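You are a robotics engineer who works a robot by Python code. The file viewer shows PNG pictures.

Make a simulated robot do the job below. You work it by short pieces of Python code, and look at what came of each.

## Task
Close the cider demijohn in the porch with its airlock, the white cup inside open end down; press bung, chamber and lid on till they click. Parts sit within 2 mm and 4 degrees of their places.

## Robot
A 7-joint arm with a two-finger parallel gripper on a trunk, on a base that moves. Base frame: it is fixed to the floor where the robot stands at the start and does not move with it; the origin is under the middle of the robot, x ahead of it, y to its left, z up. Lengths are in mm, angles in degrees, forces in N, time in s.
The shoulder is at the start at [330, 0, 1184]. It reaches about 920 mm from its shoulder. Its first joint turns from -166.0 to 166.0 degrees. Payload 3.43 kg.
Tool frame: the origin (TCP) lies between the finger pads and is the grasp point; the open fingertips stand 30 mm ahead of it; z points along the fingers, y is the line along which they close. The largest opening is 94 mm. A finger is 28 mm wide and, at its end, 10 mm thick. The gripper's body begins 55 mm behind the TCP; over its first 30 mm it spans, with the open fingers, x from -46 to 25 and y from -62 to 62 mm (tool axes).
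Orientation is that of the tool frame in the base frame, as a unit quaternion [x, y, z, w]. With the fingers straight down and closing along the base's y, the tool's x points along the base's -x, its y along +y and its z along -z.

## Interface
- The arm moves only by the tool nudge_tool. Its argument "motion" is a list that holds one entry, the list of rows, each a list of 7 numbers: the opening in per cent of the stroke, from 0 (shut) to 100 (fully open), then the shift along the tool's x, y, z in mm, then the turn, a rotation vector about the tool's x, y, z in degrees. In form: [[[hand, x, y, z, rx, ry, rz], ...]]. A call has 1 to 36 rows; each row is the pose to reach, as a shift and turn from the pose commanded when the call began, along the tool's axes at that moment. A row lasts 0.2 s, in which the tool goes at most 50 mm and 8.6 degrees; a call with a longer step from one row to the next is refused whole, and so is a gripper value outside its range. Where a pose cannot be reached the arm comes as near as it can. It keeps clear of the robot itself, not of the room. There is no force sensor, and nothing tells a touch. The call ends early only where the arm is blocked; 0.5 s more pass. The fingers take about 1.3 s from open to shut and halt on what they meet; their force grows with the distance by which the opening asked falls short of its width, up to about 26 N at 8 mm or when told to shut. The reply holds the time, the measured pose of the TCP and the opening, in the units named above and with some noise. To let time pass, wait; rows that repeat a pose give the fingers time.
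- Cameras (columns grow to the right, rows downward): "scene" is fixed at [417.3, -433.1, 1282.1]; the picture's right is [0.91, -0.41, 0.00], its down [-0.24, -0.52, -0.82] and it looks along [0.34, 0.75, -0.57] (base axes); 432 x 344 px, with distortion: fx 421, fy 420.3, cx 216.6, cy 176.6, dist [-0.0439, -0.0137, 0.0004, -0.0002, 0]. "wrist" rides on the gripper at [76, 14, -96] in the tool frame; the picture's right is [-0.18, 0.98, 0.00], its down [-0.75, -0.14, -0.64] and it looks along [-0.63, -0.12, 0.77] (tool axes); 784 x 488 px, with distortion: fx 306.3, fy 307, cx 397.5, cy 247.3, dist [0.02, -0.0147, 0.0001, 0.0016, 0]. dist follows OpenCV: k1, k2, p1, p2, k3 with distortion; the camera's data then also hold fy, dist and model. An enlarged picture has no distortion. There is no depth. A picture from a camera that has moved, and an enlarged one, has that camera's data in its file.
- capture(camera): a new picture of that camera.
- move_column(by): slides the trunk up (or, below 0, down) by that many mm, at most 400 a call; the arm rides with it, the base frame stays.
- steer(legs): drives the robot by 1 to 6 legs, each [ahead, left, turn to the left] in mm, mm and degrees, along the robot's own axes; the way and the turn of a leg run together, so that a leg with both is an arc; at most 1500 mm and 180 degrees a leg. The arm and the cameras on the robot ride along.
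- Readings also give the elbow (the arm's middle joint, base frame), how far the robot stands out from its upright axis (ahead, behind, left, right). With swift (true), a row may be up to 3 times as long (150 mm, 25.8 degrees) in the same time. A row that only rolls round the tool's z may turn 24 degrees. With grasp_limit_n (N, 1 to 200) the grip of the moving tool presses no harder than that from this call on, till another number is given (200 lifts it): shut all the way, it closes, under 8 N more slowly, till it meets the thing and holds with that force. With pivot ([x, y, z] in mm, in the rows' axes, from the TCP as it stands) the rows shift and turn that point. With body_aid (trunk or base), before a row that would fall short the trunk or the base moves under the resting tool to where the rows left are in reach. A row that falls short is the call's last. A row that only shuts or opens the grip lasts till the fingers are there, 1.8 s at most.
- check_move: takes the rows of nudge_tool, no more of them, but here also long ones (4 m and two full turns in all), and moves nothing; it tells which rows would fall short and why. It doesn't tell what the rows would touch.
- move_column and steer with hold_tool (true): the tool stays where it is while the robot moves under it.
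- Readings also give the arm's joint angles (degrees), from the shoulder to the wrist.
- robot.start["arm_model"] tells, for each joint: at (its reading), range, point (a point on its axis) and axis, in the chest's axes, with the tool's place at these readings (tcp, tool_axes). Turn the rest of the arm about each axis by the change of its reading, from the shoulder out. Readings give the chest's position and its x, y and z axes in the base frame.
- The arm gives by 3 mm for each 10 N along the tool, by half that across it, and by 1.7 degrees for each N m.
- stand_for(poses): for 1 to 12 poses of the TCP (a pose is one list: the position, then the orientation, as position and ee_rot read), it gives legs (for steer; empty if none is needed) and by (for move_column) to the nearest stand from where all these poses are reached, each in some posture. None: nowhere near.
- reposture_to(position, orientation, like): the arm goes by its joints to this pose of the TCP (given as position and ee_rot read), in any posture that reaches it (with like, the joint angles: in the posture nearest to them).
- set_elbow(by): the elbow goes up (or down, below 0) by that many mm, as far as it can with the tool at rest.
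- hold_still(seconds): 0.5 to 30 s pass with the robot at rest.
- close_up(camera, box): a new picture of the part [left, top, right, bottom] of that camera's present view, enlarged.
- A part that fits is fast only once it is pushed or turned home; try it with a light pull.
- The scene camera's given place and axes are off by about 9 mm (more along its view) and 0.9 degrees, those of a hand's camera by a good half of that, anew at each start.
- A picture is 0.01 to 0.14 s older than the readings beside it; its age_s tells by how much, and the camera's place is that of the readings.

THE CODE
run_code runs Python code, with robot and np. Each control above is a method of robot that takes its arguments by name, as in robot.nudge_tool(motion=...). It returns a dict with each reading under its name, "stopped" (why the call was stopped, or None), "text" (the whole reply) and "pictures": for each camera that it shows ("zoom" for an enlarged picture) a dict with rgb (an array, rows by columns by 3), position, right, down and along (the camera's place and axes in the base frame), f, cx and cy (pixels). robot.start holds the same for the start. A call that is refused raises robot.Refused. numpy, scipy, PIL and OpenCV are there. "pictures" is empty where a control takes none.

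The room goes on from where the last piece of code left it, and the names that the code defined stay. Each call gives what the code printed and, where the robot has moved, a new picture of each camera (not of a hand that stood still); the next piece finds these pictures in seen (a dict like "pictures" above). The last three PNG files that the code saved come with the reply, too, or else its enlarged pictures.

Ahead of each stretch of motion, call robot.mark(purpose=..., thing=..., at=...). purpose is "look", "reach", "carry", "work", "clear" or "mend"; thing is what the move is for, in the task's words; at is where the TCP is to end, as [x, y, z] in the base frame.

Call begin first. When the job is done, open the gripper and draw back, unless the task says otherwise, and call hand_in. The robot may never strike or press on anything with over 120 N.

Request:
begin()

```text
The code runs in /workdir/runs/start0.
time_s: 0.0
position: [653.7, 32.2, 1075.8]
ee_rot: [0.0, 1.0, -0.001, 0.001]
width: 93.9
joint angles: [-61.0, 80.5, 66.0, 123.7, -95.4, -115.2, -61.8]
elbow: [539.8, 307.4, 1136.9]
trunk travel left (down, up): [-379.0, 231.0]
robot x, y, heading: [0.3, 3.7, -0.1]
stands out: [764.0, 450.0, 386.0, 290.0]
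chest position: [330.3, -0.3, 1184.7]
chest axes: [[1.0, 0.0, -0.0002], [0.0, 1.0, -0.0001], [0.0002, 0.0001, 1.0]]
at 0 s; pictures: scene, wrist
```

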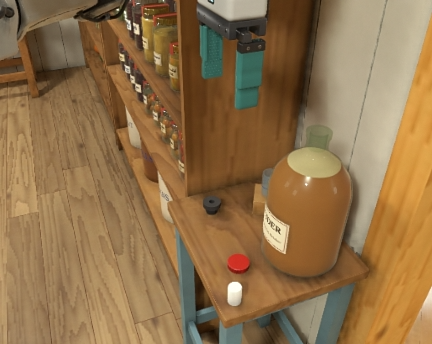

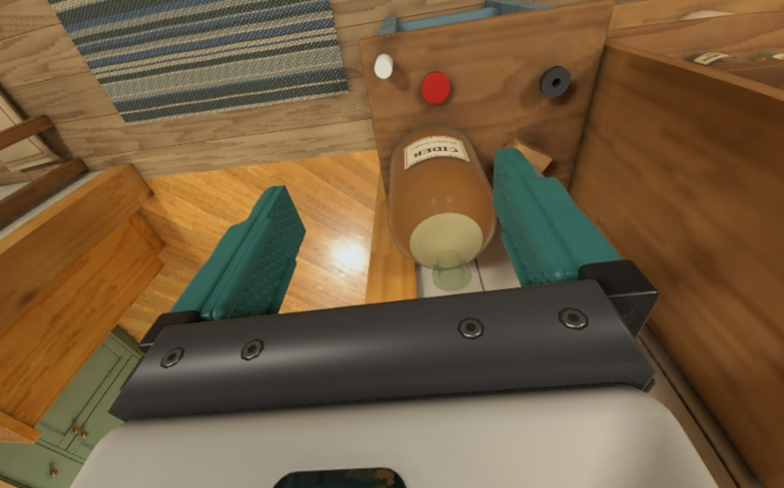

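```python
import numpy as np, cv2
from PIL import Image
print(robot.start.keys())
for k,v in robot.start.items():
    if k not in('pictures','text'): print(k,v)
for c,p in robot.start['pictures'].items():
    print(c,{k:v for k,v in p.items() if k!='rgb'})
Z={}
def cu(name,cam,box):
    r=robot.close_up(camera=cam,box=box)
    p=r['pictures']['zoom']; Z[name]=p
    Image.fromarray(p['rgb']).save(name+'.png')
    print(name,p['rgb'].shape,{k:v for k,v in p.items() if k!='rgb'})
    return p
cu('s_all','scene',[160,110,380,330])
cu('s_ch','scene',[190,150,290,230])
cu('w_all','wrist',[350,20,620,310])
```

```text
dict_keys(['stopped', 'text', 'time_s', 'position', 'ee_rot', 'width', 'joint angles', 'elbow', 'trunk travel left (down, up)', 'robot x, y, heading', 'stands out', 'chest position', 'chest axes', 'pictures', 'arm_model'])
stopped None
time_s 0.0
position [653.7, 32.2, 1075.8]
ee_rot [0.0, 1.0, -0.001, 0.001]
width 93.9
joint angles [-61.0, 80.5, 66.0, 123.7, -95.4, -115.2, -61.8]
elbow [539.8, 307.4, 1136.9]
trunk travel left (down, up) [-379.0, 231.0]
robot x, y, heading [0.3, 3.7, -0.1]
stands out [764.0, 450.0, 386.0, 290.0]
chest position [330.3, -0.3, 1184.7]
chest axes [[1.0, 0.0, -0.0002], [0.0, 1.0, -0.0001], [0.0002, 0.0001, 1.0]]
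arm_model {'at': [-61.01, 80.49, 66.03, 123.66, -95.37, -115.16, -61.82], 'range': [[-164.0, 164.0], [-66.0, 124.0], [-147.0, 147.0], [2.0, 147.0], [-164.0, 164.0], [-115.0, 115.0], [-172.0, 172.0]], 'point': [[-0.2, -0.1, 100.3], [-0.2, -0.1, 0.3], [53.0, 95.9, -18.1], [208.3, 305.5, -45.9], [285.5, 240.5, 2.0], [324.2, 31.5, 97.1], [324.2, 31.5, 27.1]], 'axis': [[0.0002, 0.0001, -1.0], [0.8747, -0.4846, 0.0001], [0.478, 0.8627, -0.1651], [0.2824, -0.3289, -0.9011], [0.4274, -0.7978, 0.4252], [-0.8815, -0.4723, -0.0001], [0.0, 0.0001, -1.0]], 'slides': [False, False, False, False, False, False, False], 'tcp': [324.2, 31.5, -107.9], 'tool_axes': [[-1.0, -0.0001, 0.0], [-0.0001, 1.0, 0.0001], [0.0, 0.0001, -1.0]]}
scene {'position': array([ 417.3, -433.1, 1282.1]), 'right': array([ 0.9108, -0.4129,  0.    ]), 'down': array([-0.236 , -0.5207, -0.8205]), 'along': array([ 0.3388,  0.7473, -0.5717]), 'f': 421.0, 'cx': 216.6, 'cy': 176.6, 'fy': 420.3, 'dist': array([-0.0439, -0.0137,  0.0004, -0.0002,  0.    ]), 'model': 'radial', 'age_s': 0.039}
wrist {'position': array([ 576.4,   47.3, 1170.9]), 'right': array([1.846e-01, 9.828e-01, 5.000e-04]), 'down': array([ 0.7539, -0.1419,  0.6415]), 'along': array([ 0.6306, -0.1179, -0.7671]), 'f': 306.3, 'cx': 397.5, 'cy': 247.3, 'fy': 307.0, 'dist': array([ 0.02  , -0.0147,  0.0001,  0.0016,  0.    ]), 'model': 'radial', 'age_s': 0.018}
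s_all (343, 432, 3) {'position': array([ 417.3, -433.1, 1282.1]), 'right': array([ 0.9108, -0.4129,  0.    ]), 'down': array([-0.236 , -0.5207, -0.8205]), 'along': array([ 0.3388,  0.7473, -0.5717]), 'f': 647.4, 'cx': 132.3, 'cy': 103.4, 'age_s': 0.039}
s_ch (343, 432, 3) {'position': array([ 417.3, -433.1, 1282.1]), 'right': array([ 0.9108, -0.4129,  0.    ]), 'down': array([-0.236 , -0.5207, -0.8205]), 'along': array([ 0.3388,  0.7473, -0.5717]), 'f': 1798.6, 'cx': 115.6, 'cy': 113.9, 'age_s': 0.039}
w_all (488, 784, 3) {'position': array([ 576.4,   47.3, 1170.9]), 'right': array([1.846e-01, 9.828e-01, 5.000e-04]), 'down': array([ 0.7539, -0.1419,  0.6415]), 'along': array([ 0.6306, -0.1179, -0.7671]), 'f': 519.3, 'cx': 245.3, 'cy': 382.3, 'age_s': 0.018}
at 0 s; pictures: s_all.png, s_ch.png, w_all.png
```

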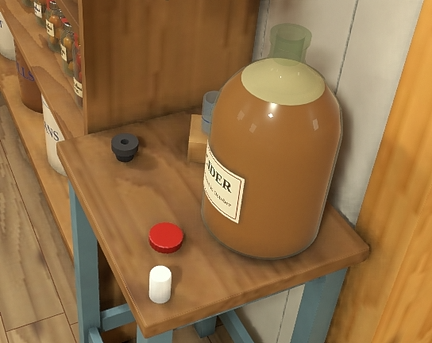

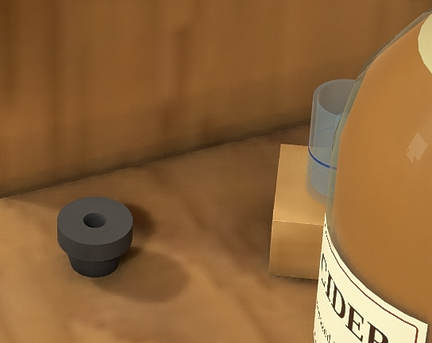

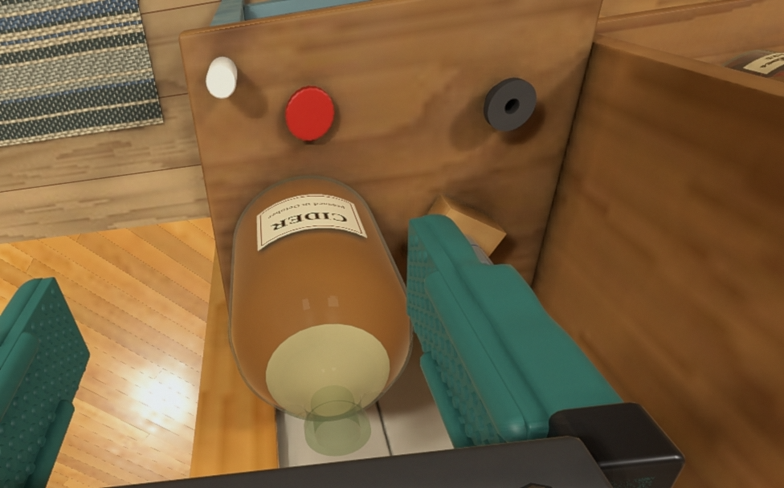

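```python
cu('s_bung','scene',[176,176,248,233])
cu('s_lid','scene',[200,250,272,307])
cu('s_neck','scene',[284,115,356,172])
```

```text
s_bung (343, 432, 3) {'position': array([ 417.3, -433.1, 1282.1]), 'right': array([ 0.9108, -0.4129,  0.    ]), 'down': array([-0.236 , -0.5207, -0.8205]), 'along': array([ 0.3388,  0.7473, -0.5717]), 'f': 2525.1, 'cx': 243.5, 'cy': 3.5, 'age_s': 0.039}
s_lid (343, 432, 3) {'position': array([ 417.3, -433.1, 1282.1]), 'right': array([ 0.9108, -0.4129,  0.    ]), 'down': array([-0.236 , -0.5207, -0.8205]), 'along': array([ 0.3388,  0.7473, -0.5717]), 'f': 2504.3, 'cx': 99.6, 'cy': -438.1, 'age_s': 0.039}
s_neck (343, 432, 3) {'position': array([ 417.3, -433.1, 1282.1]), 'right': array([ 0.9108, -0.4129,  0.    ]), 'down': array([-0.236 , -0.5207, -0.8205]), 'along': array([ 0.3388,  0.7473, -0.5717]), 'f': 2495.8, 'cx': -400.1, 'cy': 369.4, 'age_s': 0.039}
at 0 s; pictures: s_bung.png, s_lid.png, s_neck.png
```

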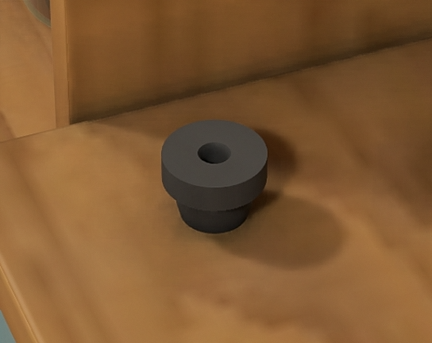

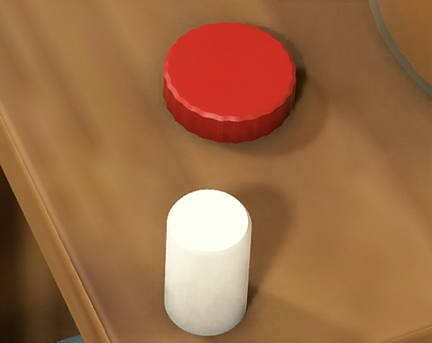

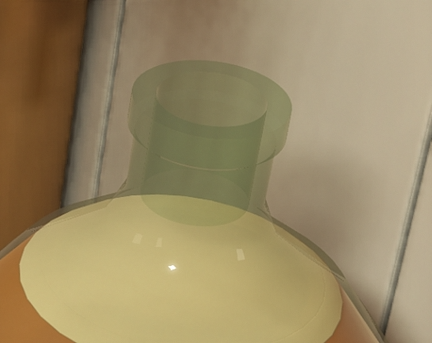

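```python
cu('w_bung','wrist',[490,42,621,123])
cu('w_lid','wrist',[345,40,476,121])
cu('w_neck','wrist',[386,220,517,301])
```

```text
w_bung (488, 784, 3) {'position': array([ 576.4,   47.3, 1170.9]), 'right': array([1.846e-01, 9.828e-01, 5.000e-04]), 'down': array([ 0.7539, -0.1419,  0.6415]), 'along': array([ 0.6306, -0.1179, -0.7671]), 'f': 1850.8, 'cx': -553.7, 'cy': 1230.1, 'age_s': 0.018}
w_lid (488, 784, 3) {'position': array([ 576.4,   47.3, 1170.9]), 'right': array([1.846e-01, 9.828e-01, 5.000e-04]), 'down': array([ 0.7539, -0.1419,  0.6415]), 'along': array([ 0.6306, -0.1179, -0.7671]), 'f': 1839.7, 'cx': 314.9, 'cy': 1238.7, 'age_s': 0.018}
w_neck (488, 784, 3) {'position': array([ 576.4,   47.3, 1170.9]), 'right': array([1.846e-01, 9.828e-01, 5.000e-04]), 'down': array([ 0.7539, -0.1419,  0.6415]), 'along': array([ 0.6306, -0.1179, -0.7671]), 'f': 1841.0, 'cx': 68.9, 'cy': 165.1, 'age_s': 0.018}
at 0 s; pictures: w_bung.png, w_lid.png, w_neck.png
```

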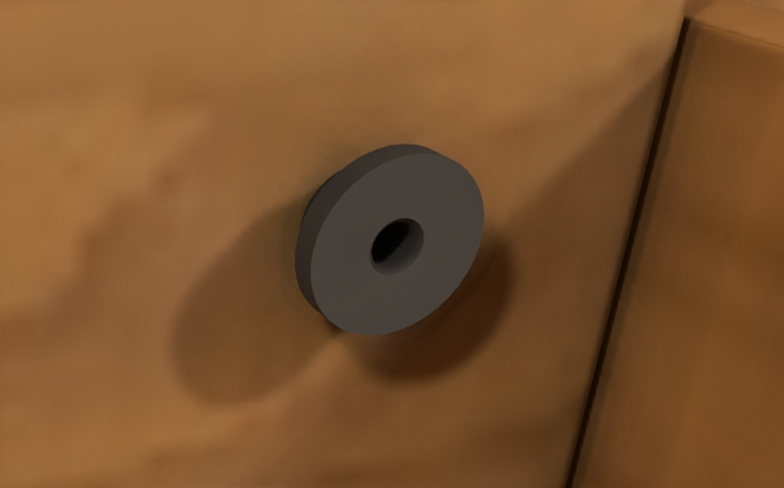

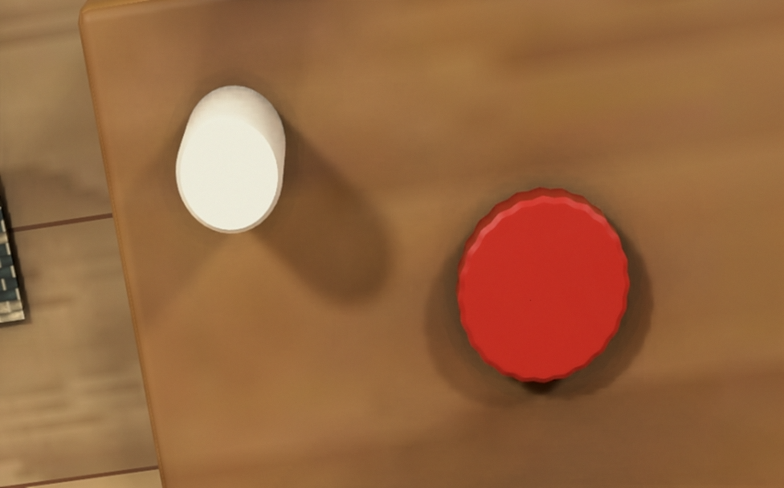

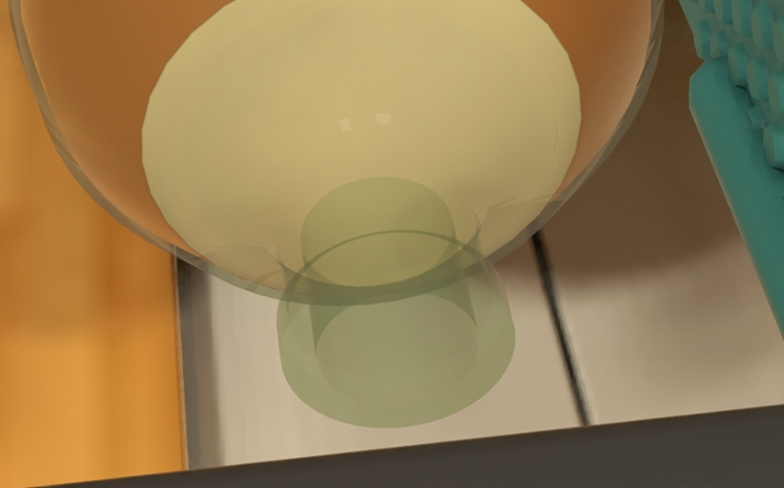

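```python
from scipy.spatial.transform import Rotation as Rot
from scipy.optimize import least_squares
np.set_printoptions(precision=2,suppress=True,linewidth=150)
def ray(p,u,v):
    fy=p.get('fy',p['f'])
    if p.get('dist') is not None:
        K=np.array([[p['f'],0,p['cx']],[0,fy,p['cy']],[0,0,1]])
        x,y=cv2.undistortPoints(np.array([[[u,v]]],float),K,np.array(p['dist'],float))[0,0]
    else: x,y=(u-p['cx'])/p['f'],(v-p['cy'])/fy
    d=p['right']*x+p['down']*y+p['along']
    return np.array(p['position'],float),d/np.linalg.norm(d)
def proj(p,X):
    X=np.atleast_2d(np.array(X,float))-p['position']
    c=np.stack([X@p['right'],X@p['down'],X@p['along']],1)
    x=c[:,0]/c[:,2];y=c[:,1]/c[:,2]
    if p.get('dist') is not None:
        k1,k2,p1,p2,k3=p['dist'];r2=x*x+y*y;s=1+k1*r2+k2*r2**2+k3*r2**3
        x,y=x*s+2*p1*x*y+p2*(r2+2*x*x),y*s+p1*(r2+2*y*y)+2*p2*x*y
    return np.stack([p['f']*x+p['cx'],p.get('fy',p['f'])*y+p['cy']],1)
def tri(*obs):
    A=np.zeros((3,3));b=np.zeros(3);R=[]
    for p,u,v in obs:
        o,d=ray(p,u,v);M=np.eye(3)-np.outer(d,d);A+=M;b+=M@o;R.append((o,M))
    X=np.linalg.solve(A,b)
    return X,[round(float(np.linalg.norm(M@(X-o))),1) for o,M in R]
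def onz(p,u,v,z):
    o,d=ray(p,u,v);return o+d*(z-o[2])/d[2]
print('bung',tri((Z['s_bung'],214,153),(Z['w_bung'],397,246)))
print('lid',tri((Z['s_lid'],230,70),(Z['w_lid'],544,289)))
print('cup',tri((Z['s_lid'],208,220),(Z['w_lid'],228,175)))
print('neck',tri((Z['s_neck'],212,97),(Z['w_neck'],397,352)))
print('table corner',tri((Z['s_all'],143,331),(Z['w_all'],180,33)))
print('block corner',tri((Z['s_ch'],272,220),(Z['w_all'],438,194)))
```

```text
bung (array([713.44, 244.21, 699.57]), [1.0, 1.0])
lid (array([698.05,  82.73, 668.17]), [0.6, 0.6])
cup (array([655.03,  12.52, 690.06]), [0.0, 0.0])
neck (array([827.12,  61.23, 939.77]), [4.9, 4.9])
table corner (array([620.16, -17.17, 640.06]), [0.7, 0.7])
block corner (array([774.03, 179.78, 723.25]), [6.6, 6.6])
at 0 s; pictures: none, as the robot has not moved
```

```python
S0=robot.start['pictures']['scene'];W0=robot.start['pictures']['wrist']
Image.fromarray(S0['rgb']).resize((1296,1032),Image.LANCZOS).save('S0.png')
Image.fromarray(W0['rgb']).resize((1568,976),Image.LANCZOS).save('W0.png')
for z in (650,655,660):
    print(z)
    for n,(u,v) in dict(FR=(143,331),BR=(369,247),FL=(57,142),shelfF=(85,135),shelfB=(205,105)).items():
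        print(' ',n,onz(Z['s_all'],u,v,z))
    for n,(u,v) in dict(FR=(180,33),shelfF=(596,38),shelfB=(535,288)).items():
        print(' w',n,onz(Z['w_all'],u,v,z))
```

```text
650
  FR [616.36 -23.47 650.  ]
  BR [936.82 -29.83 650.  ]
  FL [640.14 345.32 650.  ]
  shelfF [686.71 343.97 650.  ]
  shelfB [902.61 337.73 650.  ]
 w FR [619.98 -16.16 650.  ]
 w shelfF [688.01 326.91 650.  ]
 w shelfB [928.27 316.29 650.  ]
655
  FR [614.79 -26.71 655.  ]
  BR [932.71 -33.02 655.  ]
  FL [638.38 339.16 655.  ]
  shelfF [684.58 337.82 655.  ]
  shelfB [898.77 331.63 655.  ]
 w FR [619.56 -15.55 655.  ]
 w shelfF [686.94 324.23 655.  ]
 w shelfB [924.89 313.71 655.  ]
660
  FR [613.22 -29.95 660.  ]
  BR [928.6  -36.21 660.  ]
  FL [636.61 333.   660.  ]
  shelfF [682.45 331.68 660.  ]
  shelfB [894.93 325.54 660.  ]
 w FR [619.14 -14.94 660.  ]
 w shelfF [685.87 321.55 660.  ]
 w shelfB [921.52 311.13 660.  ]
at 0 s; pictures: S0.png, W0.png
```

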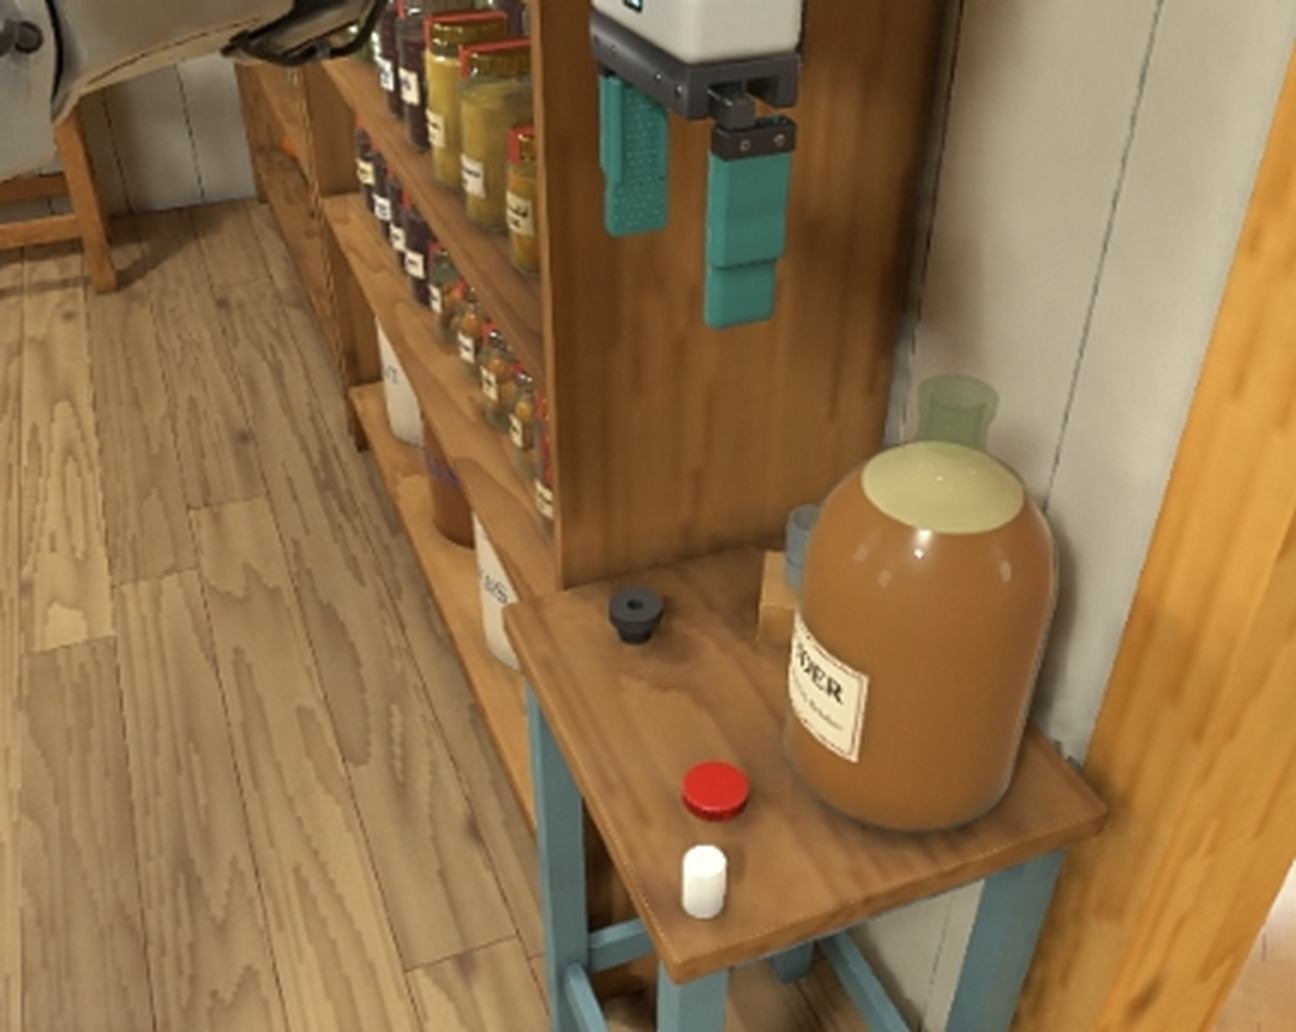

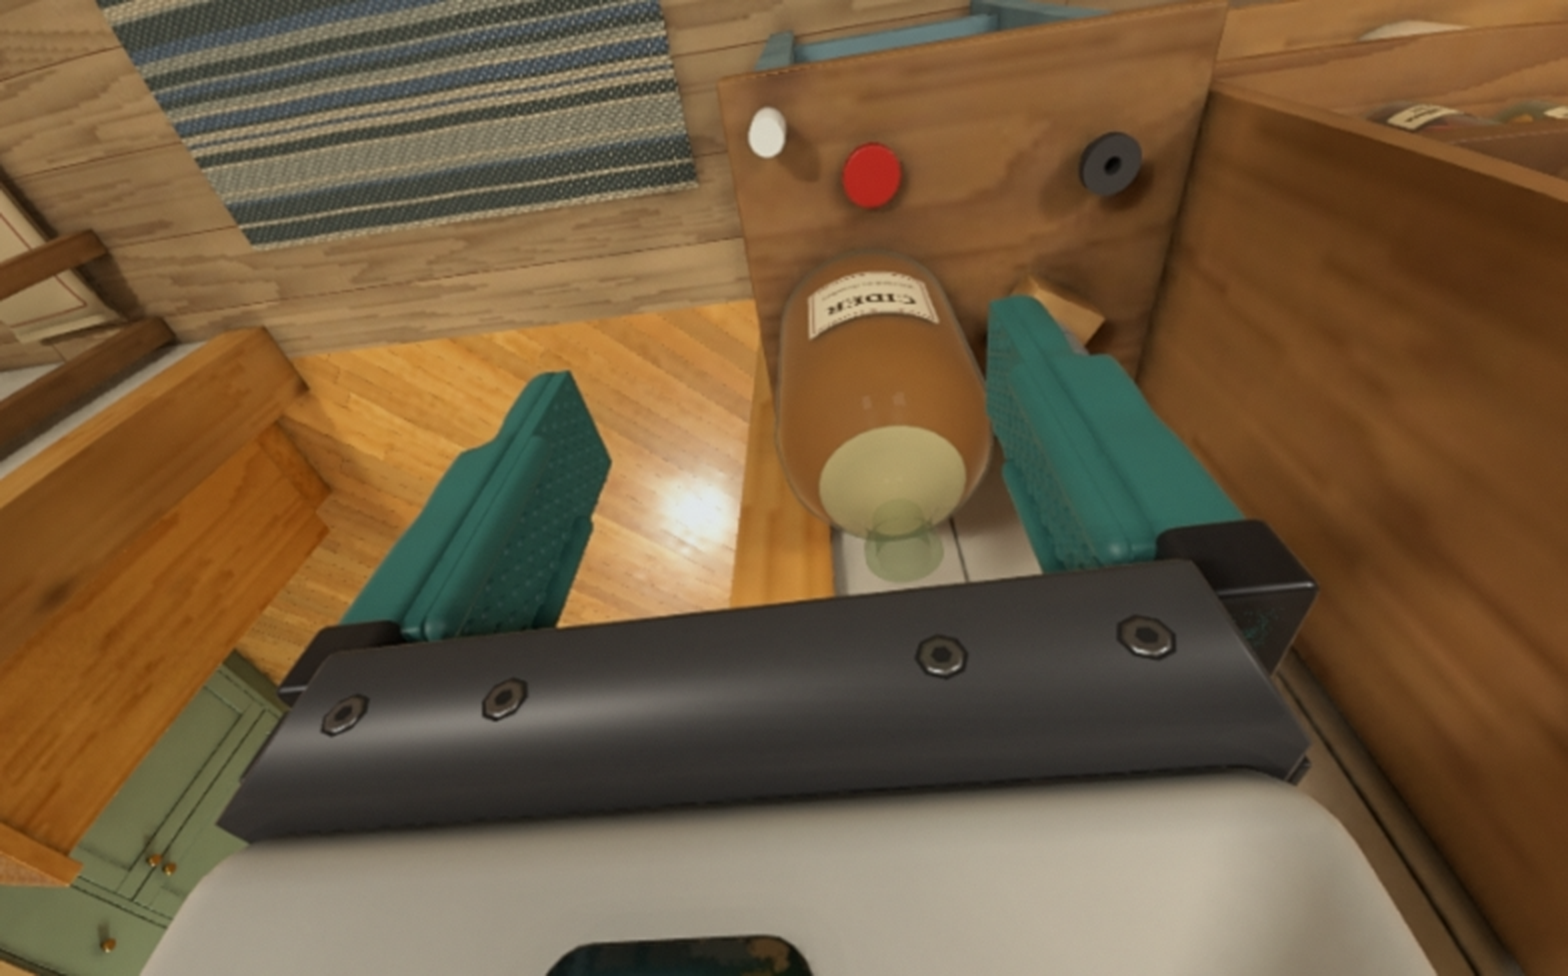

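```python
def circ(C,r,n=72,N=(0,0,1),a0=0,a1=360):
    N=np.array(N,float);N/=np.linalg.norm(N)
    e1=np.array([1.,0,0]);e1-=N*(e1@N);e1/=np.linalg.norm(e1);e2=np.cross(N,e1)
    a=np.radians(np.linspace(a0,a1,n))
    return np.array(C)+r*(np.outer(np.cos(a),e1)+np.outer(np.sin(a),e2))
def fitcirc_z(p,pts,z):
    P=np.array([onz(p,u,v,z)[:2] for u,v in pts])
    f=lambda q:np.hypot(*(P-q[:2]).T)-q[2]
    s=least_squares(f,[*P.mean(0),15]);return s.x,np.abs(s.fun).max()
print('bung top s',fitcirc_z(Z['s_bung'],[(161,153),(214,120),(268,153),(214,187)],695))
print('bung top w',fitcirc_z(Z['w_bung'],[(311,272),(425,153),(484,213),(368,335),(340,197),(455,290)],695))
print('hole w',fitcirc_z(Z['w_bung'],[(371,254),(405,218),(424,237),(389,274)],695))
print('lid top s',fitcirc_z(Z['s_lid'],[(164,70),(230,22),(296,70),(230,120)],668))
print('lid top w',fitcirc_z(Z['w_lid'],[(459,290),(545,194),(630,285),(540,382)],668))
print('cup top s',fitcirc_z(Z['s_lid'],[(166,222),(208,189),(251,222),(208,254)],690))
print('cup top w',fitcirc_z(Z['w_lid'],[(176,172),(228,116),(282,175),(231,234)],690))
print('neck out s',fitcirc_z(Z['s_neck'],[(132,92),(205,60),(293,103),(215,136)],938))
print('neck in s',fitcirc_z(Z['s_neck'],[(156,94),(208,72),(268,102),(215,125)],938))
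print('neck out w',fitcirc_z(Z['w_neck'],[(280,362),(390,427),(515,342)],938))
print('neck in w',fitcirc_z(Z['w_neck'],[(316,352),(397,294),(478,342),(392,402)],938))
# heights: front points
def zof(p,u,v,C,r):
    o,d=ray(p,u,v);dh=d[:2]/np.linalg.norm(d[:2]);t=((np.array(C[:2])-o[:2])@dh-r)/np.linalg.norm(d[:2]);return o[2]+t*d[2]
C=onz(Z['s_bung'],214,153,695)
print('bung flange bottom',zof(Z['s_bung'],214,211,C,19.5),'bottom',zof(Z['s_bung'],212,233,C,12.5))
C=onz(Z['s_lid'],230,70,668);print('lid bottom',zof(Z['s_lid'],228,143,C,21))
C=onz(Z['s_lid'],208,220,690);print('cup bottom',zof(Z['s_lid'],206,336,C,12.5))
def cur():
    return STATE
STATE=robot.start
def rows_to(poses,st=None):
    st=st or STATE
    p0=np.array(st['position']);R0=Rot.from_quat(st['ee_rot'])
    return [[float(h),*map(float,R0.inv().apply(np.array(p)-p0)),*map(float,np.degrees((R0.inv()*R).as_rotvec()))] for h,p,R in poses]
RD=Rot.from_quat([0,1,0,0])
def yaw(a): return Rot.from_euler('z',a,degrees=True)*RD
r=robot.check_move(motion=[rows_to([(100,[700,200,850],yaw(0)),(100,[713,244,715],yaw(0)),(100,[713,200,1020],yaw(0)),(100,[827,61,1020],yaw(0)),(100,[827,61,1100],yaw(0))])])
print(r['text'])
print(robot.stand_for(poses=[[713,244,715,0,1,0,0],[827,61,1130,0,1,0,0],[655,12,700,0,1,0,0],[820,220,760,0,1,0,0]])['text'])
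```

```text
bung top s (array([714.87, 249.59,  20.15]), np.float64(0.09519249724921508))
bung top w (array([715.9 , 245.84,  19.11]), np.float64(0.12978079129737097))
hole w (array([715.88, 246.01,   5.85]), np.float64(0.011655258980662886))
lid top s (array([698.79,  82.85,  21.99]), np.float64(0.06917786803067827))
lid top w (array([697.88,  82.93,  21.3 ]), np.float64(0.04899201311926049))
cup top s (array([655.05,  12.13,  12.57]), np.float64(0.18743153419271863))
cup top w (array([655.24,  12.72,  12.04]), np.float64(0.13560836088374018))
neck out s (array([836.88,  68.43,  22.67]), np.float64(0.07692098023163041))
neck in s (array([836.49,  68.03,  15.77]), np.float64(0.06665852697204144))
neck out w (array([820.91,  61.57,  21.07]), np.float64(9.734435479913373e-12))
neck in w (array([821.25,  61.53,  14.18]), np.float64(0.31912599330872915))
bung flange bottom 683.0046077446126 bottom 666.5035173488071
lid bottom 655.9751636745564
cup bottom 651.938051455708
would fall short: row 5 (row 5: the arm would meet the robot's body; short by 15.0 mm and 0.0 degrees; another posture of the arm reaches the last pose; with body_aid the robot looks for a place from which the rows are in reach)
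legs: []
by: 0.0
at 0 s; pictures: scene, wrist
```

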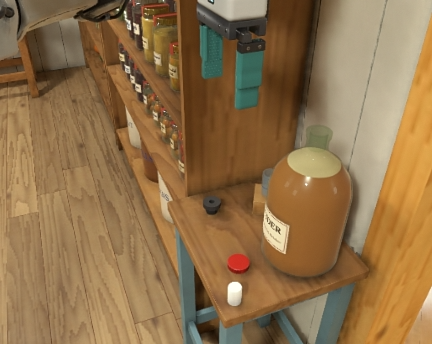

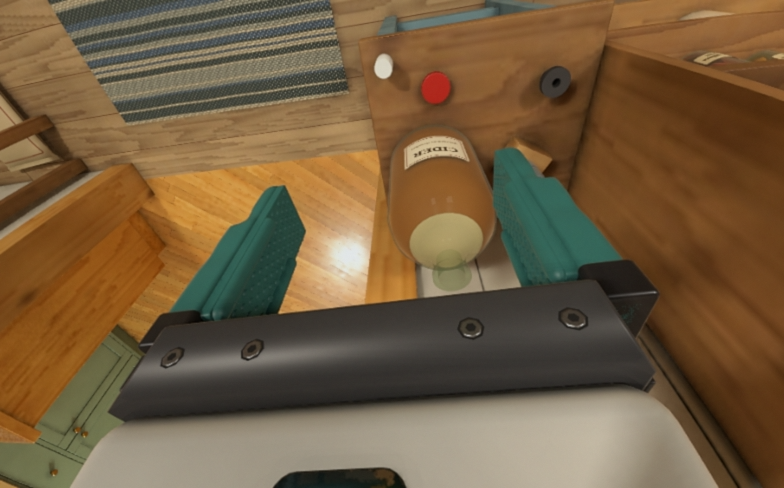

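```python
for i in range(6):
    r=robot.capture(camera='wrist')
    p=r['pictures']['wrist']
    print(r.get('time_s'),r.get('position'),r.get('ee_rot'),r.get('width'),p['position'],np.round(p['along'],4).tolist())
print(r['text'])
r=robot.check_move(motion=[rows_to([(100,[700,200,850],yaw(80)),(100,[713,244,715],yaw(90))])])
print({k:v for k,v in r.items() if k!='pictures'})
cu('w_fL','wrist',[200,170,360,270]);cu('w_fR','wrist',[440,135,600,235]);cu('s_grip','scene',[170,0,310,112])
```

```text
None None None None [ 576.4   47.3 1170.9] [0.6306, -0.1179, -0.7671]
None None None None [ 576.4   47.3 1170.9] [0.6306, -0.1179, -0.7671]
None None None None [ 576.4   47.3 1170.9] [0.6306, -0.1179, -0.7671]
None None None None [ 576.4   47.3 1170.9] [0.6306, -0.1179, -0.7671]
None None None None [ 576.4   47.3 1170.9] [0.6306, -0.1179, -0.7671]
None None None None [ 576.4   47.3 1170.9] [0.6306, -0.1179, -0.7671]
taken
{'stopped': None, 'text': 'every row is in reach', 'every row is in reach': ''}
w_fL (488, 784, 3) {'position': array([ 576.4,   47.3, 1170.9]), 'right': array([0.18, 0.98, 0.  ]), 'down': array([ 0.75, -0.14,  0.64]), 'along': array([ 0.63, -0.12, -0.77]), 'f': 1500.0, 'cx': 966.2, 'cy': 377.2, 'age_s': 0.018}
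w_fR (488, 784, 3) {'position': array([ 576.4,   47.3, 1170.9]), 'right': array([0.18, 0.98, 0.  ]), 'down': array([ 0.75, -0.14,  0.64]), 'along': array([ 0.63, -0.12, -0.77]), 'f': 1502.6, 'cx': -204.2, 'cy': 548.0, 'age_s': 0.018}
s_grip (343, 432, 3) {'position': array([ 417.3, -433.1, 1282.1]), 'right': array([ 0.91, -0.41,  0.  ]), 'down': array([-0.24, -0.52, -0.82]), 'along': array([ 0.34,  0.75, -0.57]), 'f': 1265.1, 'cx': 144.6, 'cy': 537.6, 'age_s': 0.039}
at 0 s; pictures: scene, wrist, w_fL.png, w_fR.png, s_grip.png
```

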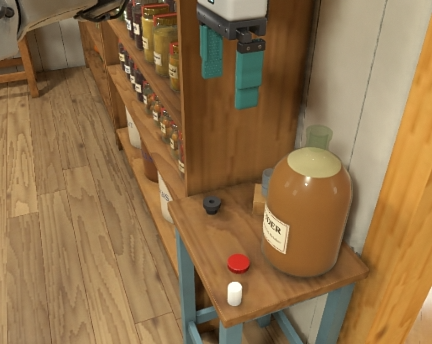

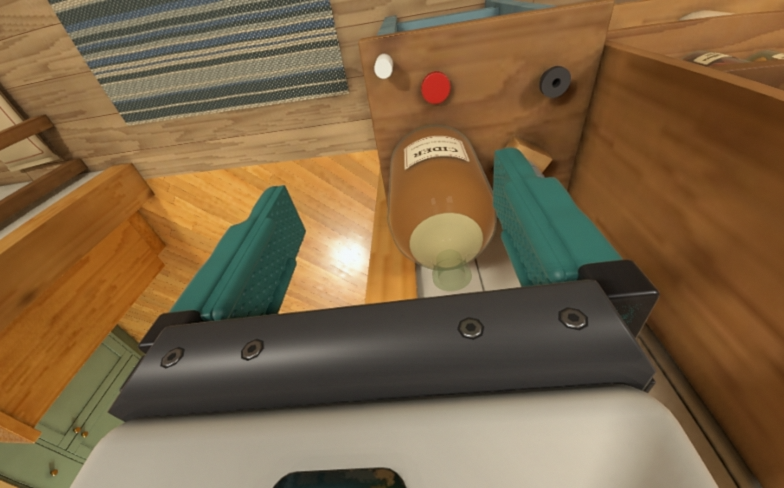

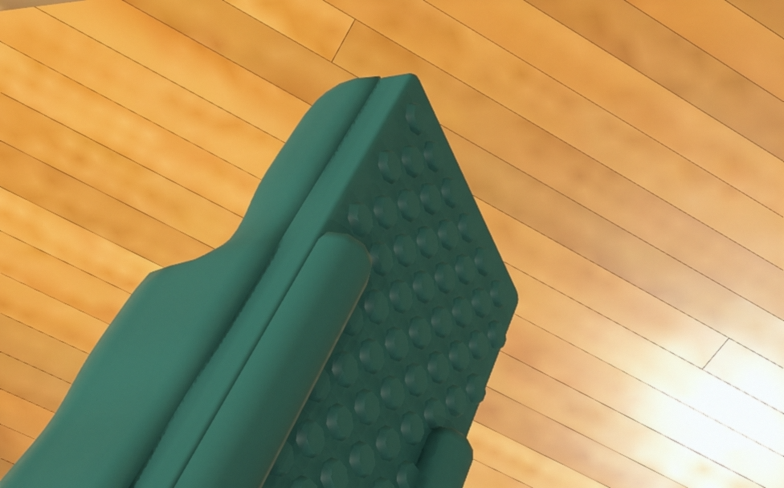

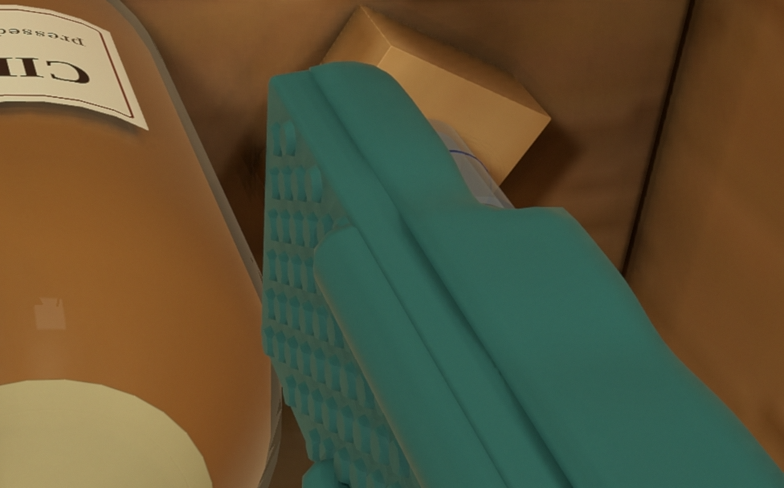

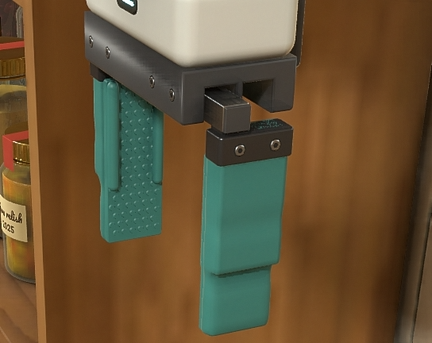

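```python
p0=np.array(robot.start['position']);R0=Rot.from_quat(robot.start['ee_rot'])
def totool(p,pos,R):
    q=dict(p);q['position']=R.inv().apply(p['position']-pos)
    for k in('right','down','along'):q[k]=R.inv().apply(p[k])
    return q
fL=totool(Z['w_fL'],p0,R0);fR=totool(Z['w_fR'],p0,R0)
print(fL['position'],fL['right'],fL['down'],fL['along'])
for p,uv in((fL,(415,72)),(fL,(520,298)),(fR,(269,76)),(fR,(263,352))):
    print(onz(p,*uv,30))
# screws on the rail
W=totool(W0,p0,R0)
def onx(p,u,v,x):
    o,d=ray(p,u,v);return o+d*(x-o[0])/d[0]
for uv in((344,714),(504,698),(941,655),(1146,636)):
    print(onx(W,(uv[0]-.5)/2,(uv[1]-.5)/2,25))
for uv in ((108,243),(160,234),(207,336),(268,323)):
    print('scene tip',onz(Z['s_grip'],*uv,1045.8))
AM=robot.start['arm_model']
def fk(q,chest):
    pts=np.array(AM['point'],float);ax=np.array(AM['axis'],float);tcp=np.array(AM['tcp'],float);A=np.array(AM['tool_axes'],float)
    for i in range(7):
        R=Rot.from_rotvec(ax[i]/np.linalg.norm(ax[i])*np.radians(q[i]-AM['at'][i]));o=pts[i].copy()
        pts[i+1:]=R.apply(pts[i+1:]-o)+o if i<6 else pts[i+1:]
        if i<6: ax[i+1:]=R.apply(ax[i+1:])
        tcp=R.apply(tcp-o)+o;A=R.apply(A)
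    return pts+chest,tcp+chest,A
def ik(pos,R,q0,chest,w=0.02):
    def f(q):
        P,t,A=fk(q,chest)
        return np.r_[t-pos,300*(A-R.as_matrix().T).ravel(),w*(q-q0)]
    lo,hi=np.array(AM['range']).T
    return least_squares(f,np.clip(q0,lo+.01,hi-.01),bounds=(lo,hi)).x
q=np.array(AM['at']);ch=np.array(robot.start['chest position'])
for t in np.linspace(0,1,7)[1:]:
    pos=p0+(np.array([714,245,715])-p0)*t
    q=ik(pos,yaw(90*t),q,ch);P,_,_=fk(q,ch);print(q,P[3],P[4],P[5])
```

```text
[ 77.11  14.91 -95.28] [-0.18  0.98 -0.  ] [-0.76 -0.14 -0.64] [-0.63 -0.12  0.77]
[ 20.34 -47.54  30.  ]
[ -6.25 -47.68  30.  ]
[18.92 45.7  30.  ]
[-9.41 45.5  30.  ]
[ 25.   -45.95 -58.11]
[ 25.   -26.64 -58.42]
[ 25.    19.65 -59.18]
[ 25.    38.42 -59.52]
scene tip [ 645.39  113.52 1045.8 ]
scene tip [ 673.6   113.67 1045.8 ]
scene tip [ 643.09    0.92 1045.8 ]
scene tip [ 672.81    1.43 1045.8 ]
[ -68.71   74.51   72.8   123.19  -85.82 -112.62  -66.28] [ 494.37  322.41 1096.66] [ 584.98  269.21 1134.6 ] [ 663.75   67.69 1220.67]
[ -75.36   69.19   79.14  120.21  -76.63 -109.33  -70.55] [ 454.04  328.2  1059.86] [ 555.39  289.49 1086.49] [ 673.79  103.15 1160.53]
[ -80.78   64.23   84.4   115.03  -68.31 -105.28  -75.01] [ 420.78  324.92 1027.08] [ 529.28  302.49 1041.43] [ 683.84  138.62 1100.4 ]
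[ -84.64   59.41   87.97  107.77  -61.09 -100.63  -79.82] [397.35 314.71 997.43] [508.92 309.39 999.01] [ 693.88  174.08 1040.27]
[-86.67  54.66  89.42  98.48 -55.02 -95.37 -84.93] [385.19 299.72 970.78] [495.66 311.57 959.2 ] [703.93 209.54 980.13]
[-86.4   50.17  88.42  86.96 -50.15 -89.27 -90.24] [385.52 282.21 948.24] [490.55 310.55 922.85] [713.98 245.   920.  ]
at 0 s; pictures: none, as the robot has not moved
```

```python
from scipy.interpolate import CubicSpline, PchipInterpolator
CMD=dict(p=np.array([653.7,32.2,1075.8]),yaw=0.0,h=100.)
LOG=[]
def plan(wps,v=40.,w=8.2,ramp=0.25,nmin=2):
    # wps: list of (pos,yaw,hand); smooth curve through them, eased speed
    P=np.array([[*CMD['p'],CMD['yaw'],CMD['h']]]+[[*p,y,h] for p,y,h in wps],float)
    d=np.maximum(np.linalg.norm(np.diff(P[:,:3],axis=0),axis=1)/v,np.abs(np.diff(P[:,3]))/w)+1e-6
    s=np.r_[0,np.cumsum(d)]
    f=PchipInterpolator(s,P) if len(P)>2 else (lambda t:P[0]+np.outer(np.asarray(t)/s[-1],P[1]-P[0]))
    ss=np.linspace(0,s[-1],600);Q=f(ss)
    c=np.r_[0,np.cumsum(np.maximum(np.linalg.norm(np.diff(Q[:,:3],axis=0),axis=1)/v,np.abs(np.diff(Q[:,3]))/w)+1e-9)]
    n=max(nmin,int(np.ceil(c[-1]/(1-ramp))))
    t=np.arange(1,n+1)/n;vm=1/(1-ramp)
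    u=np.where(t<ramp,vm*t*t/(2*ramp),np.where(t>1-ramp,1-vm*(1-t)**2/(2*ramp),vm*(t-ramp/2))) if ramp>0 else t
    out=f(np.interp(u*c[-1],c,ss));out[-1]=P[-1]
    return out
def torows(Q):
    R0=yaw(CMD['yaw'])
    return [[float(np.clip(q[4],0,100)),*map(float,R0.inv().apply(q[:3]-CMD['p'])),*map(float,np.degrees((R0.inv()*yaw(q[3])).as_rotvec()))] for q in Q]
def report(r):
    global STATE
    STATE=r;LOG.append(r)
    R=Rot.from_quat(r['ee_rot'])
    print('t',r['time_s'],'stopped',r['stopped'],'pos',r['position'],'cmd',CMD['p'],'err',np.array(r['position'])-CMD['p'],'roterr',np.degrees((R*yaw(CMD['yaw']).inv()).as_rotvec()),'w',r['width'])
    print('  q',r['joint angles'],'elbow',r['elbow'],'chest',r['chest position'],'base',r['robot x, y, heading'])
def run(Q,**kw):
    Q=np.array(Q,float)
    r=robot.nudge_tool(motion=[torows(Q)],**kw)
    CMD.update(p=Q[-1,:3].copy(),yaw=float(Q[-1,3]),h=float(Q[-1,4]))
    report(r)
    if r['stopped'] or 'short' in r['text']: print(r['text'])
    return r
Q=plan([([706,230,810],90,66)])
print(len(Q),robot.check_move(motion=[torows(Q)])['text'])
robot.mark(purpose='reach',thing='bung',at=[706,230,810])
r=run(Q)
print(r['text'],r['pictures'].keys())
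```

```text
15 every row is in reach
t 3.6 stopped None pos [705.8, 229.8, 810.4] cmd [706. 230. 810.] err [-0.2 -0.2  0.4] roterr [-0.08  0.08  0.08] w 66.8
  q [-85.7, 66.5, 94.0, 98.0, -66.3, -89.6, -103.3] elbow [394.5, 336.0, 1036.9] chest [331.3, 0.6, 1182.5] base [0.3, 3.7, -0.1]
time_s: 3.6
position: [705.8, 229.8, 810.4]
ee_rot: [0.708, -0.707, 0.0, 0.001]
width: 66.8
joint angles: [-85.7, 66.5, 94.0, 98.0, -66.3, -89.6, -103.3]
elbow: [394.5, 336.0, 1036.9]
joints allow a turn about the tool's z of: [200.0, -90.0]
trunk travel left (down, up): [-379.0, 231.0]
robot x, y, heading: [0.3, 3.7, -0.1]
stands out: [758.0, 450.0, 410.0, 290.0]
chest position: [331.3, 0.6, 1182.5]
chest axes: [[1.0, 0.0, -0.0002], [0.0, 1.0, -0.0001], [0.0002, 0.0001, 1.0]] dict_keys([])
at 4 s; pictures: scene, wrist
```

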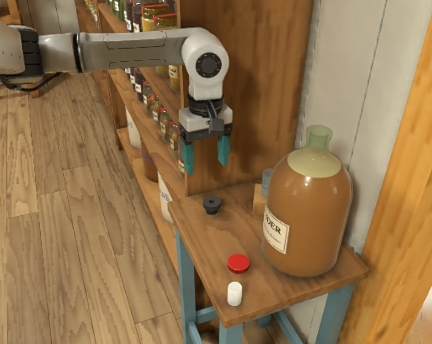

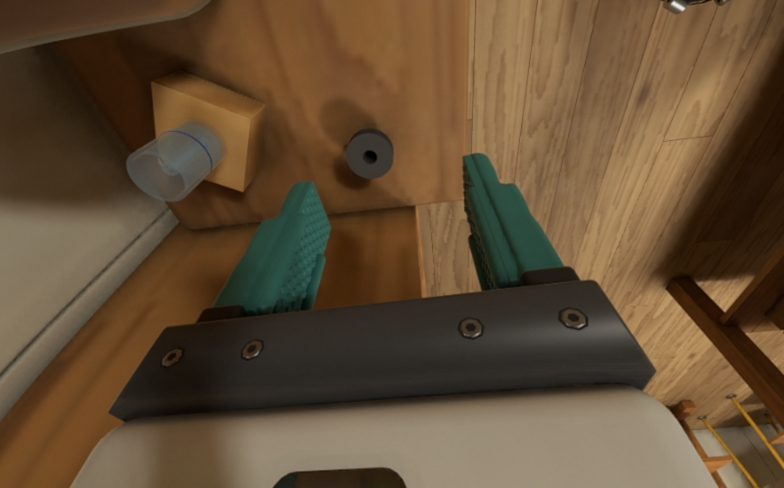

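```python
POSE={}
def cu(name,cam,box):
    r=robot.close_up(camera=cam,box=box)
    p=r['pictures']['zoom']; Z[name]=p; p['cam']=cam; p['state']=STATE; p['cmd']=dict(CMD)
    Image.fromarray(p['rgb']).save(name+'.png')
    return p
for k,p in Z.items():
    p['cam']='wrist' if k[0]=='w' else 'scene';p['state']=robot.start;p['cmd']=dict(p=p0,yaw=0.,h=100)
W1=seen['wrist'];S1=seen['scene']
print(totool(W1,np.array(STATE['position']),Rot.from_quat(STATE['ee_rot']))['position'])
cu('w1_bung','wrist',[305,113,436,194]);cu('w1_ch','wrist',[85,65,310,205]);cu('w1_f','wrist',[280,130,520,280]);
```

```text
[ 75.02  14.44 -96.07]
at 4 s; pictures: w1_bung.png, w1_ch.png, w1_f.png
```

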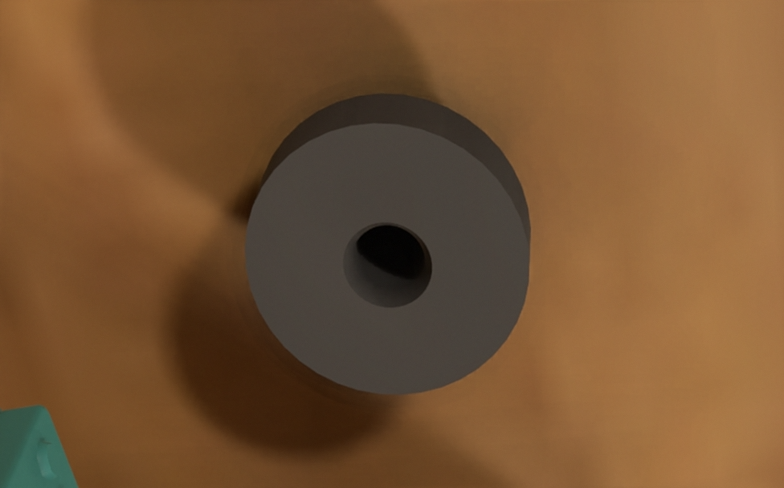

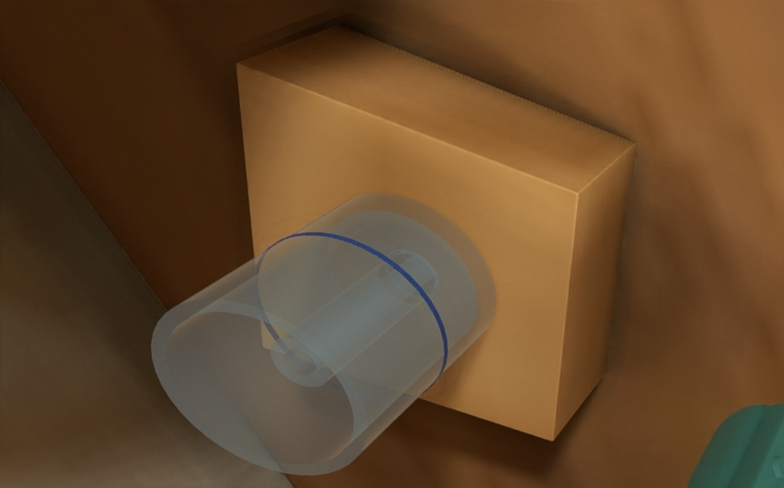

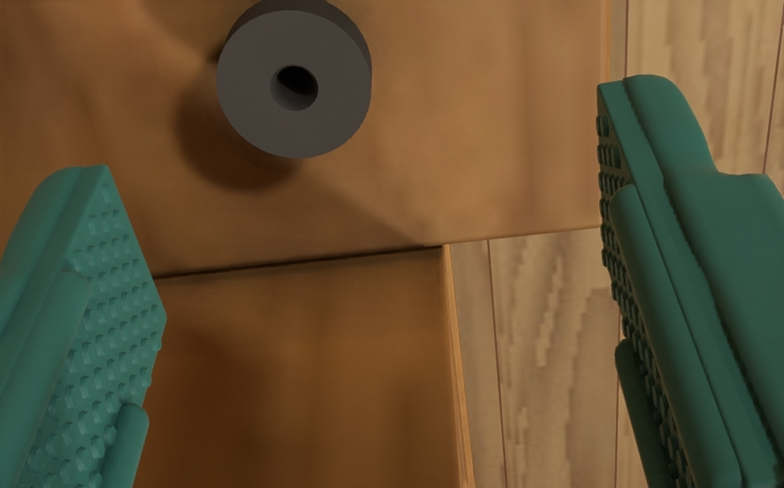

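```python
cu('s1_grip','scene',[155,110,255,190]);cu('w1_ch2','wrist',[110,120,241,202]);cu('s1_ch','scene',[235,160,307,217]);
```

```text
at 4 s; pictures: s1_grip.png, w1_ch2.png, s1_ch.png
```

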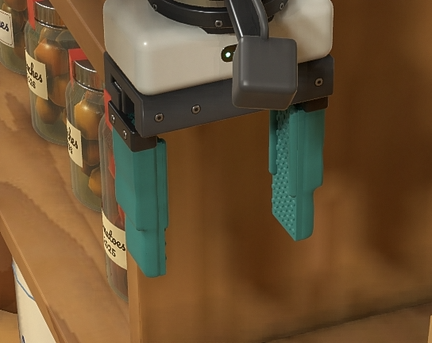

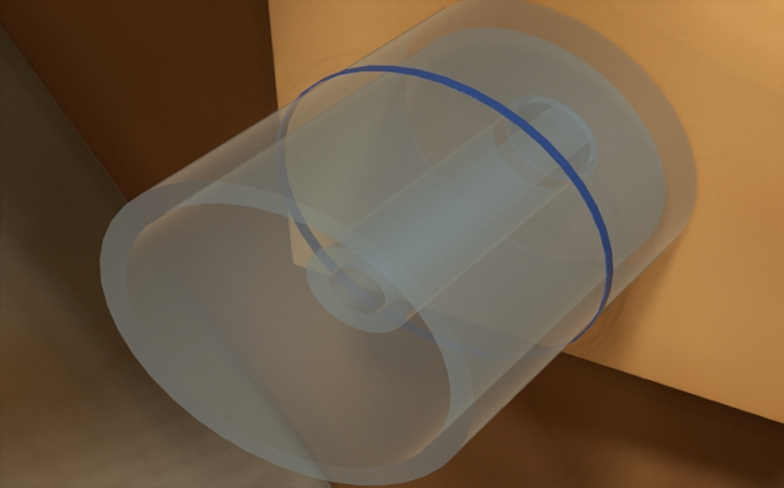

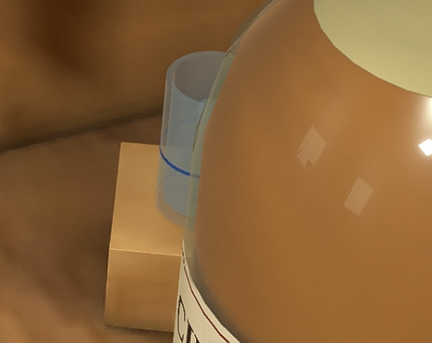

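```python
from scipy.ndimage import map_coordinates, gaussian_filter
from PIL import ImageDraw
def ell_pts(e,n=60,a0=0,a1=360):
    (cx,cy),(A,B),ang=e;a=np.radians(np.linspace(a0,a1,n,endpoint=False));t=np.radians(ang)
    x=A/2*np.cos(a);y=B/2*np.sin(a)
    return np.stack([cx+x*np.cos(t)-y*np.sin(t),cy+x*np.sin(t)+y*np.cos(t)],1)
def snap(p,pts,rng=4,sig=1.0,thr=1.0,closed=True):
    im=gaussian_filter(p['rgb'].astype(float),(sig,sig,0));H,Wd=im.shape[:2]
    T=np.gradient(pts,axis=0);T/=np.linalg.norm(T,axis=1)[:,None];N=np.stack([T[:,1],-T[:,0]],1)
    s=np.arange(-rng-1,rng+1.01,.25);out=[]
    for q,n,t in zip(pts,N,T):
        if not(rng+3<q[0]<Wd-rng-3 and rng+3<q[1]<H-rng-3):continue
        pr=0
        for k in(-2,-1,0,1,2):
            L=q+k*t+np.outer(s,n)
            pr=pr+np.stack([map_coordinates(im[...,c],[L[:,1],L[:,0]],order=1) for c in range(3)],1)/5
        g=np.linalg.norm(pr[4:]-pr[:-4],axis=1);ss=s[2:-2];i=np.argmax(g)
        if g[i]<thr or i in(0,len(g)-1):continue
        m=(g>0.7*g[i])&(np.abs(ss-ss[i])<2)
        out.append(q+n*(ss[m]@(g[m]-.7*g[i]))/(g[m]-.7*g[i]).sum())
    return np.array(out)
def edge_ell(name,guess,rng=4,keep=None,thr=1.0):
    p=Z[name];g=np.array(guess,np.float32);e=cv2.fitEllipse(g)
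    for it in range(3):
        E=snap(p,ell_pts(e,90),rng if it==0 else 2.5,thr=thr)
        if keep is not None:E=E[np.array([keep(*q) for q in E])]
        for k in range(3):
            e=cv2.fitEllipse(E.astype(np.float32));D=ell_pts(e,1500)
            d=np.min(np.linalg.norm(E[:,None]-D[None],axis=2),1);E=E[d<max(0.8,2.5*np.median(d))]
    print(name,len(E),'rms',round(float(np.median(d)),2),np.round(e[0],1),np.round(e[1],1))
    return E
def show(items,fn,sc=1):
    ims=[]
    for name,sets in items:
        im=Image.fromarray(Z[name]['rgb']);im=im.resize((int(im.width*sc),int(im.height*sc)),Image.LANCZOS);d=ImageDraw.Draw(im)
        for k,E in enumerate(sets):
            for u,v in E:
                u=(u+.5)*sc-.5;v=(v+.5)*sc-.5;d.ellipse([u-1,v-1,u+1,v+1],fill=['lime','yellow','cyan','magenta','red','white'][k%6])
        ims.append(im)
    cols=2 if len(ims)>1 else 1;w=max(i.width for i in ims);h=max(i.height for i in ims);o=Image.new('RGB',(w*cols,h*((len(ims)+cols-1)//cols)))
    for k,i in enumerate(ims):o.paste(i,(w*(k%cols),h*(k//cols)))
    o.save(fn)
CO=[] # (circle name, picture, edge points)
def addc(c,name,guess,**kw):
    E=edge_ell(name,guess,**kw);CO[:]=[x for x in CO if not(x[0]==c and x[1]==name)];CO.append((c,name,E));return E
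addc('bung','s_bung',[(161,153),(214,120),(268,153),(214,187),(176,130),(252,177)])
addc('bung','w_bung',[(311,272),(425,153),(484,213),(368,335),(340,197),(455,290)])
addc('bung','w1_bung',[(246,252),(380,123),(529,265),(395,394),(290,158),(490,360)])
addc('lid','s_lid',[(164,70),(230,22),(296,70),(230,120),(183,36),(277,105)])
addc('lid','w_lid',[(459,290),(545,194),(630,285),(540,382),(484,222),(604,355)])
addc('cup','s_lid',[(166,222),(208,189),(251,222),(208,254),(178,199),(238,245)])
addc('cup','w_lid',[(176,172),(228,116),(282,175),(231,234),(191,131),(267,216)])
addc('neck_o','s_neck',[(132,92),(205,60),(293,103),(215,136),(155,69),(270,128)])
addc('neck_i','s_neck',[(156,94),(208,72),(268,102),(215,125),(172,79),(252,119)])
addc('neck_i','w_neck',[(316,352),(397,294),(478,342),(392,402),(338,312),(455,384)])
addc('ch_o','w1_ch2',[(100,262),(185,183),(350,245),(473,410),(380,486),(200,422)],rng=6)
addc('ch_i','w1_ch2',[(126,268),(205,203),(345,262),(451,400),(365,468),(215,410)],rng=6)
show([(n,[E for c,m,E in CO if m==n]) for n in('s_bung','w_bung','w1_bung','s_lid','w_lid','s_neck','w_neck','w1_ch2')],'e.png')
```

```text
s_bung 86 rms 0.07 [213.9 153.2] [ 68.  106.2]
w_bung 88 rms 0.14 [396.9 243.9] [147.1 203.8]
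w1_bung 87 rms 0.21 [386.7 258.5] [267.2 288.4]
s_lid 88 rms 0.28 [229.3  71.5] [ 98.6 131.6]
w_lid 85 rms 0.45 [543.1 288.5] [167.5 187.9]
s_lid 71 rms 0.23 [207.3 220.9] [63.2 81.3]
w_lid 63 rms 0.34 [226.8 174.1] [102.  119.6]
s_neck 75 rms 0.11 [211.4  99.2] [ 76.8 161.3]
s_neck 64 rms 0.12 [211.1  98.7] [ 53.7 111.6]
w_neck 60 rms 0.13 [397.2 348.1] [111.9 164.1]
w1_ch2 44 rms 0.43 [280.8 339.4] [226.4 408.9]
w1_ch2 41 rms 0.48 [283.8 338. ] [201.5 357.5]
at 4 s; pictures: e.png
```

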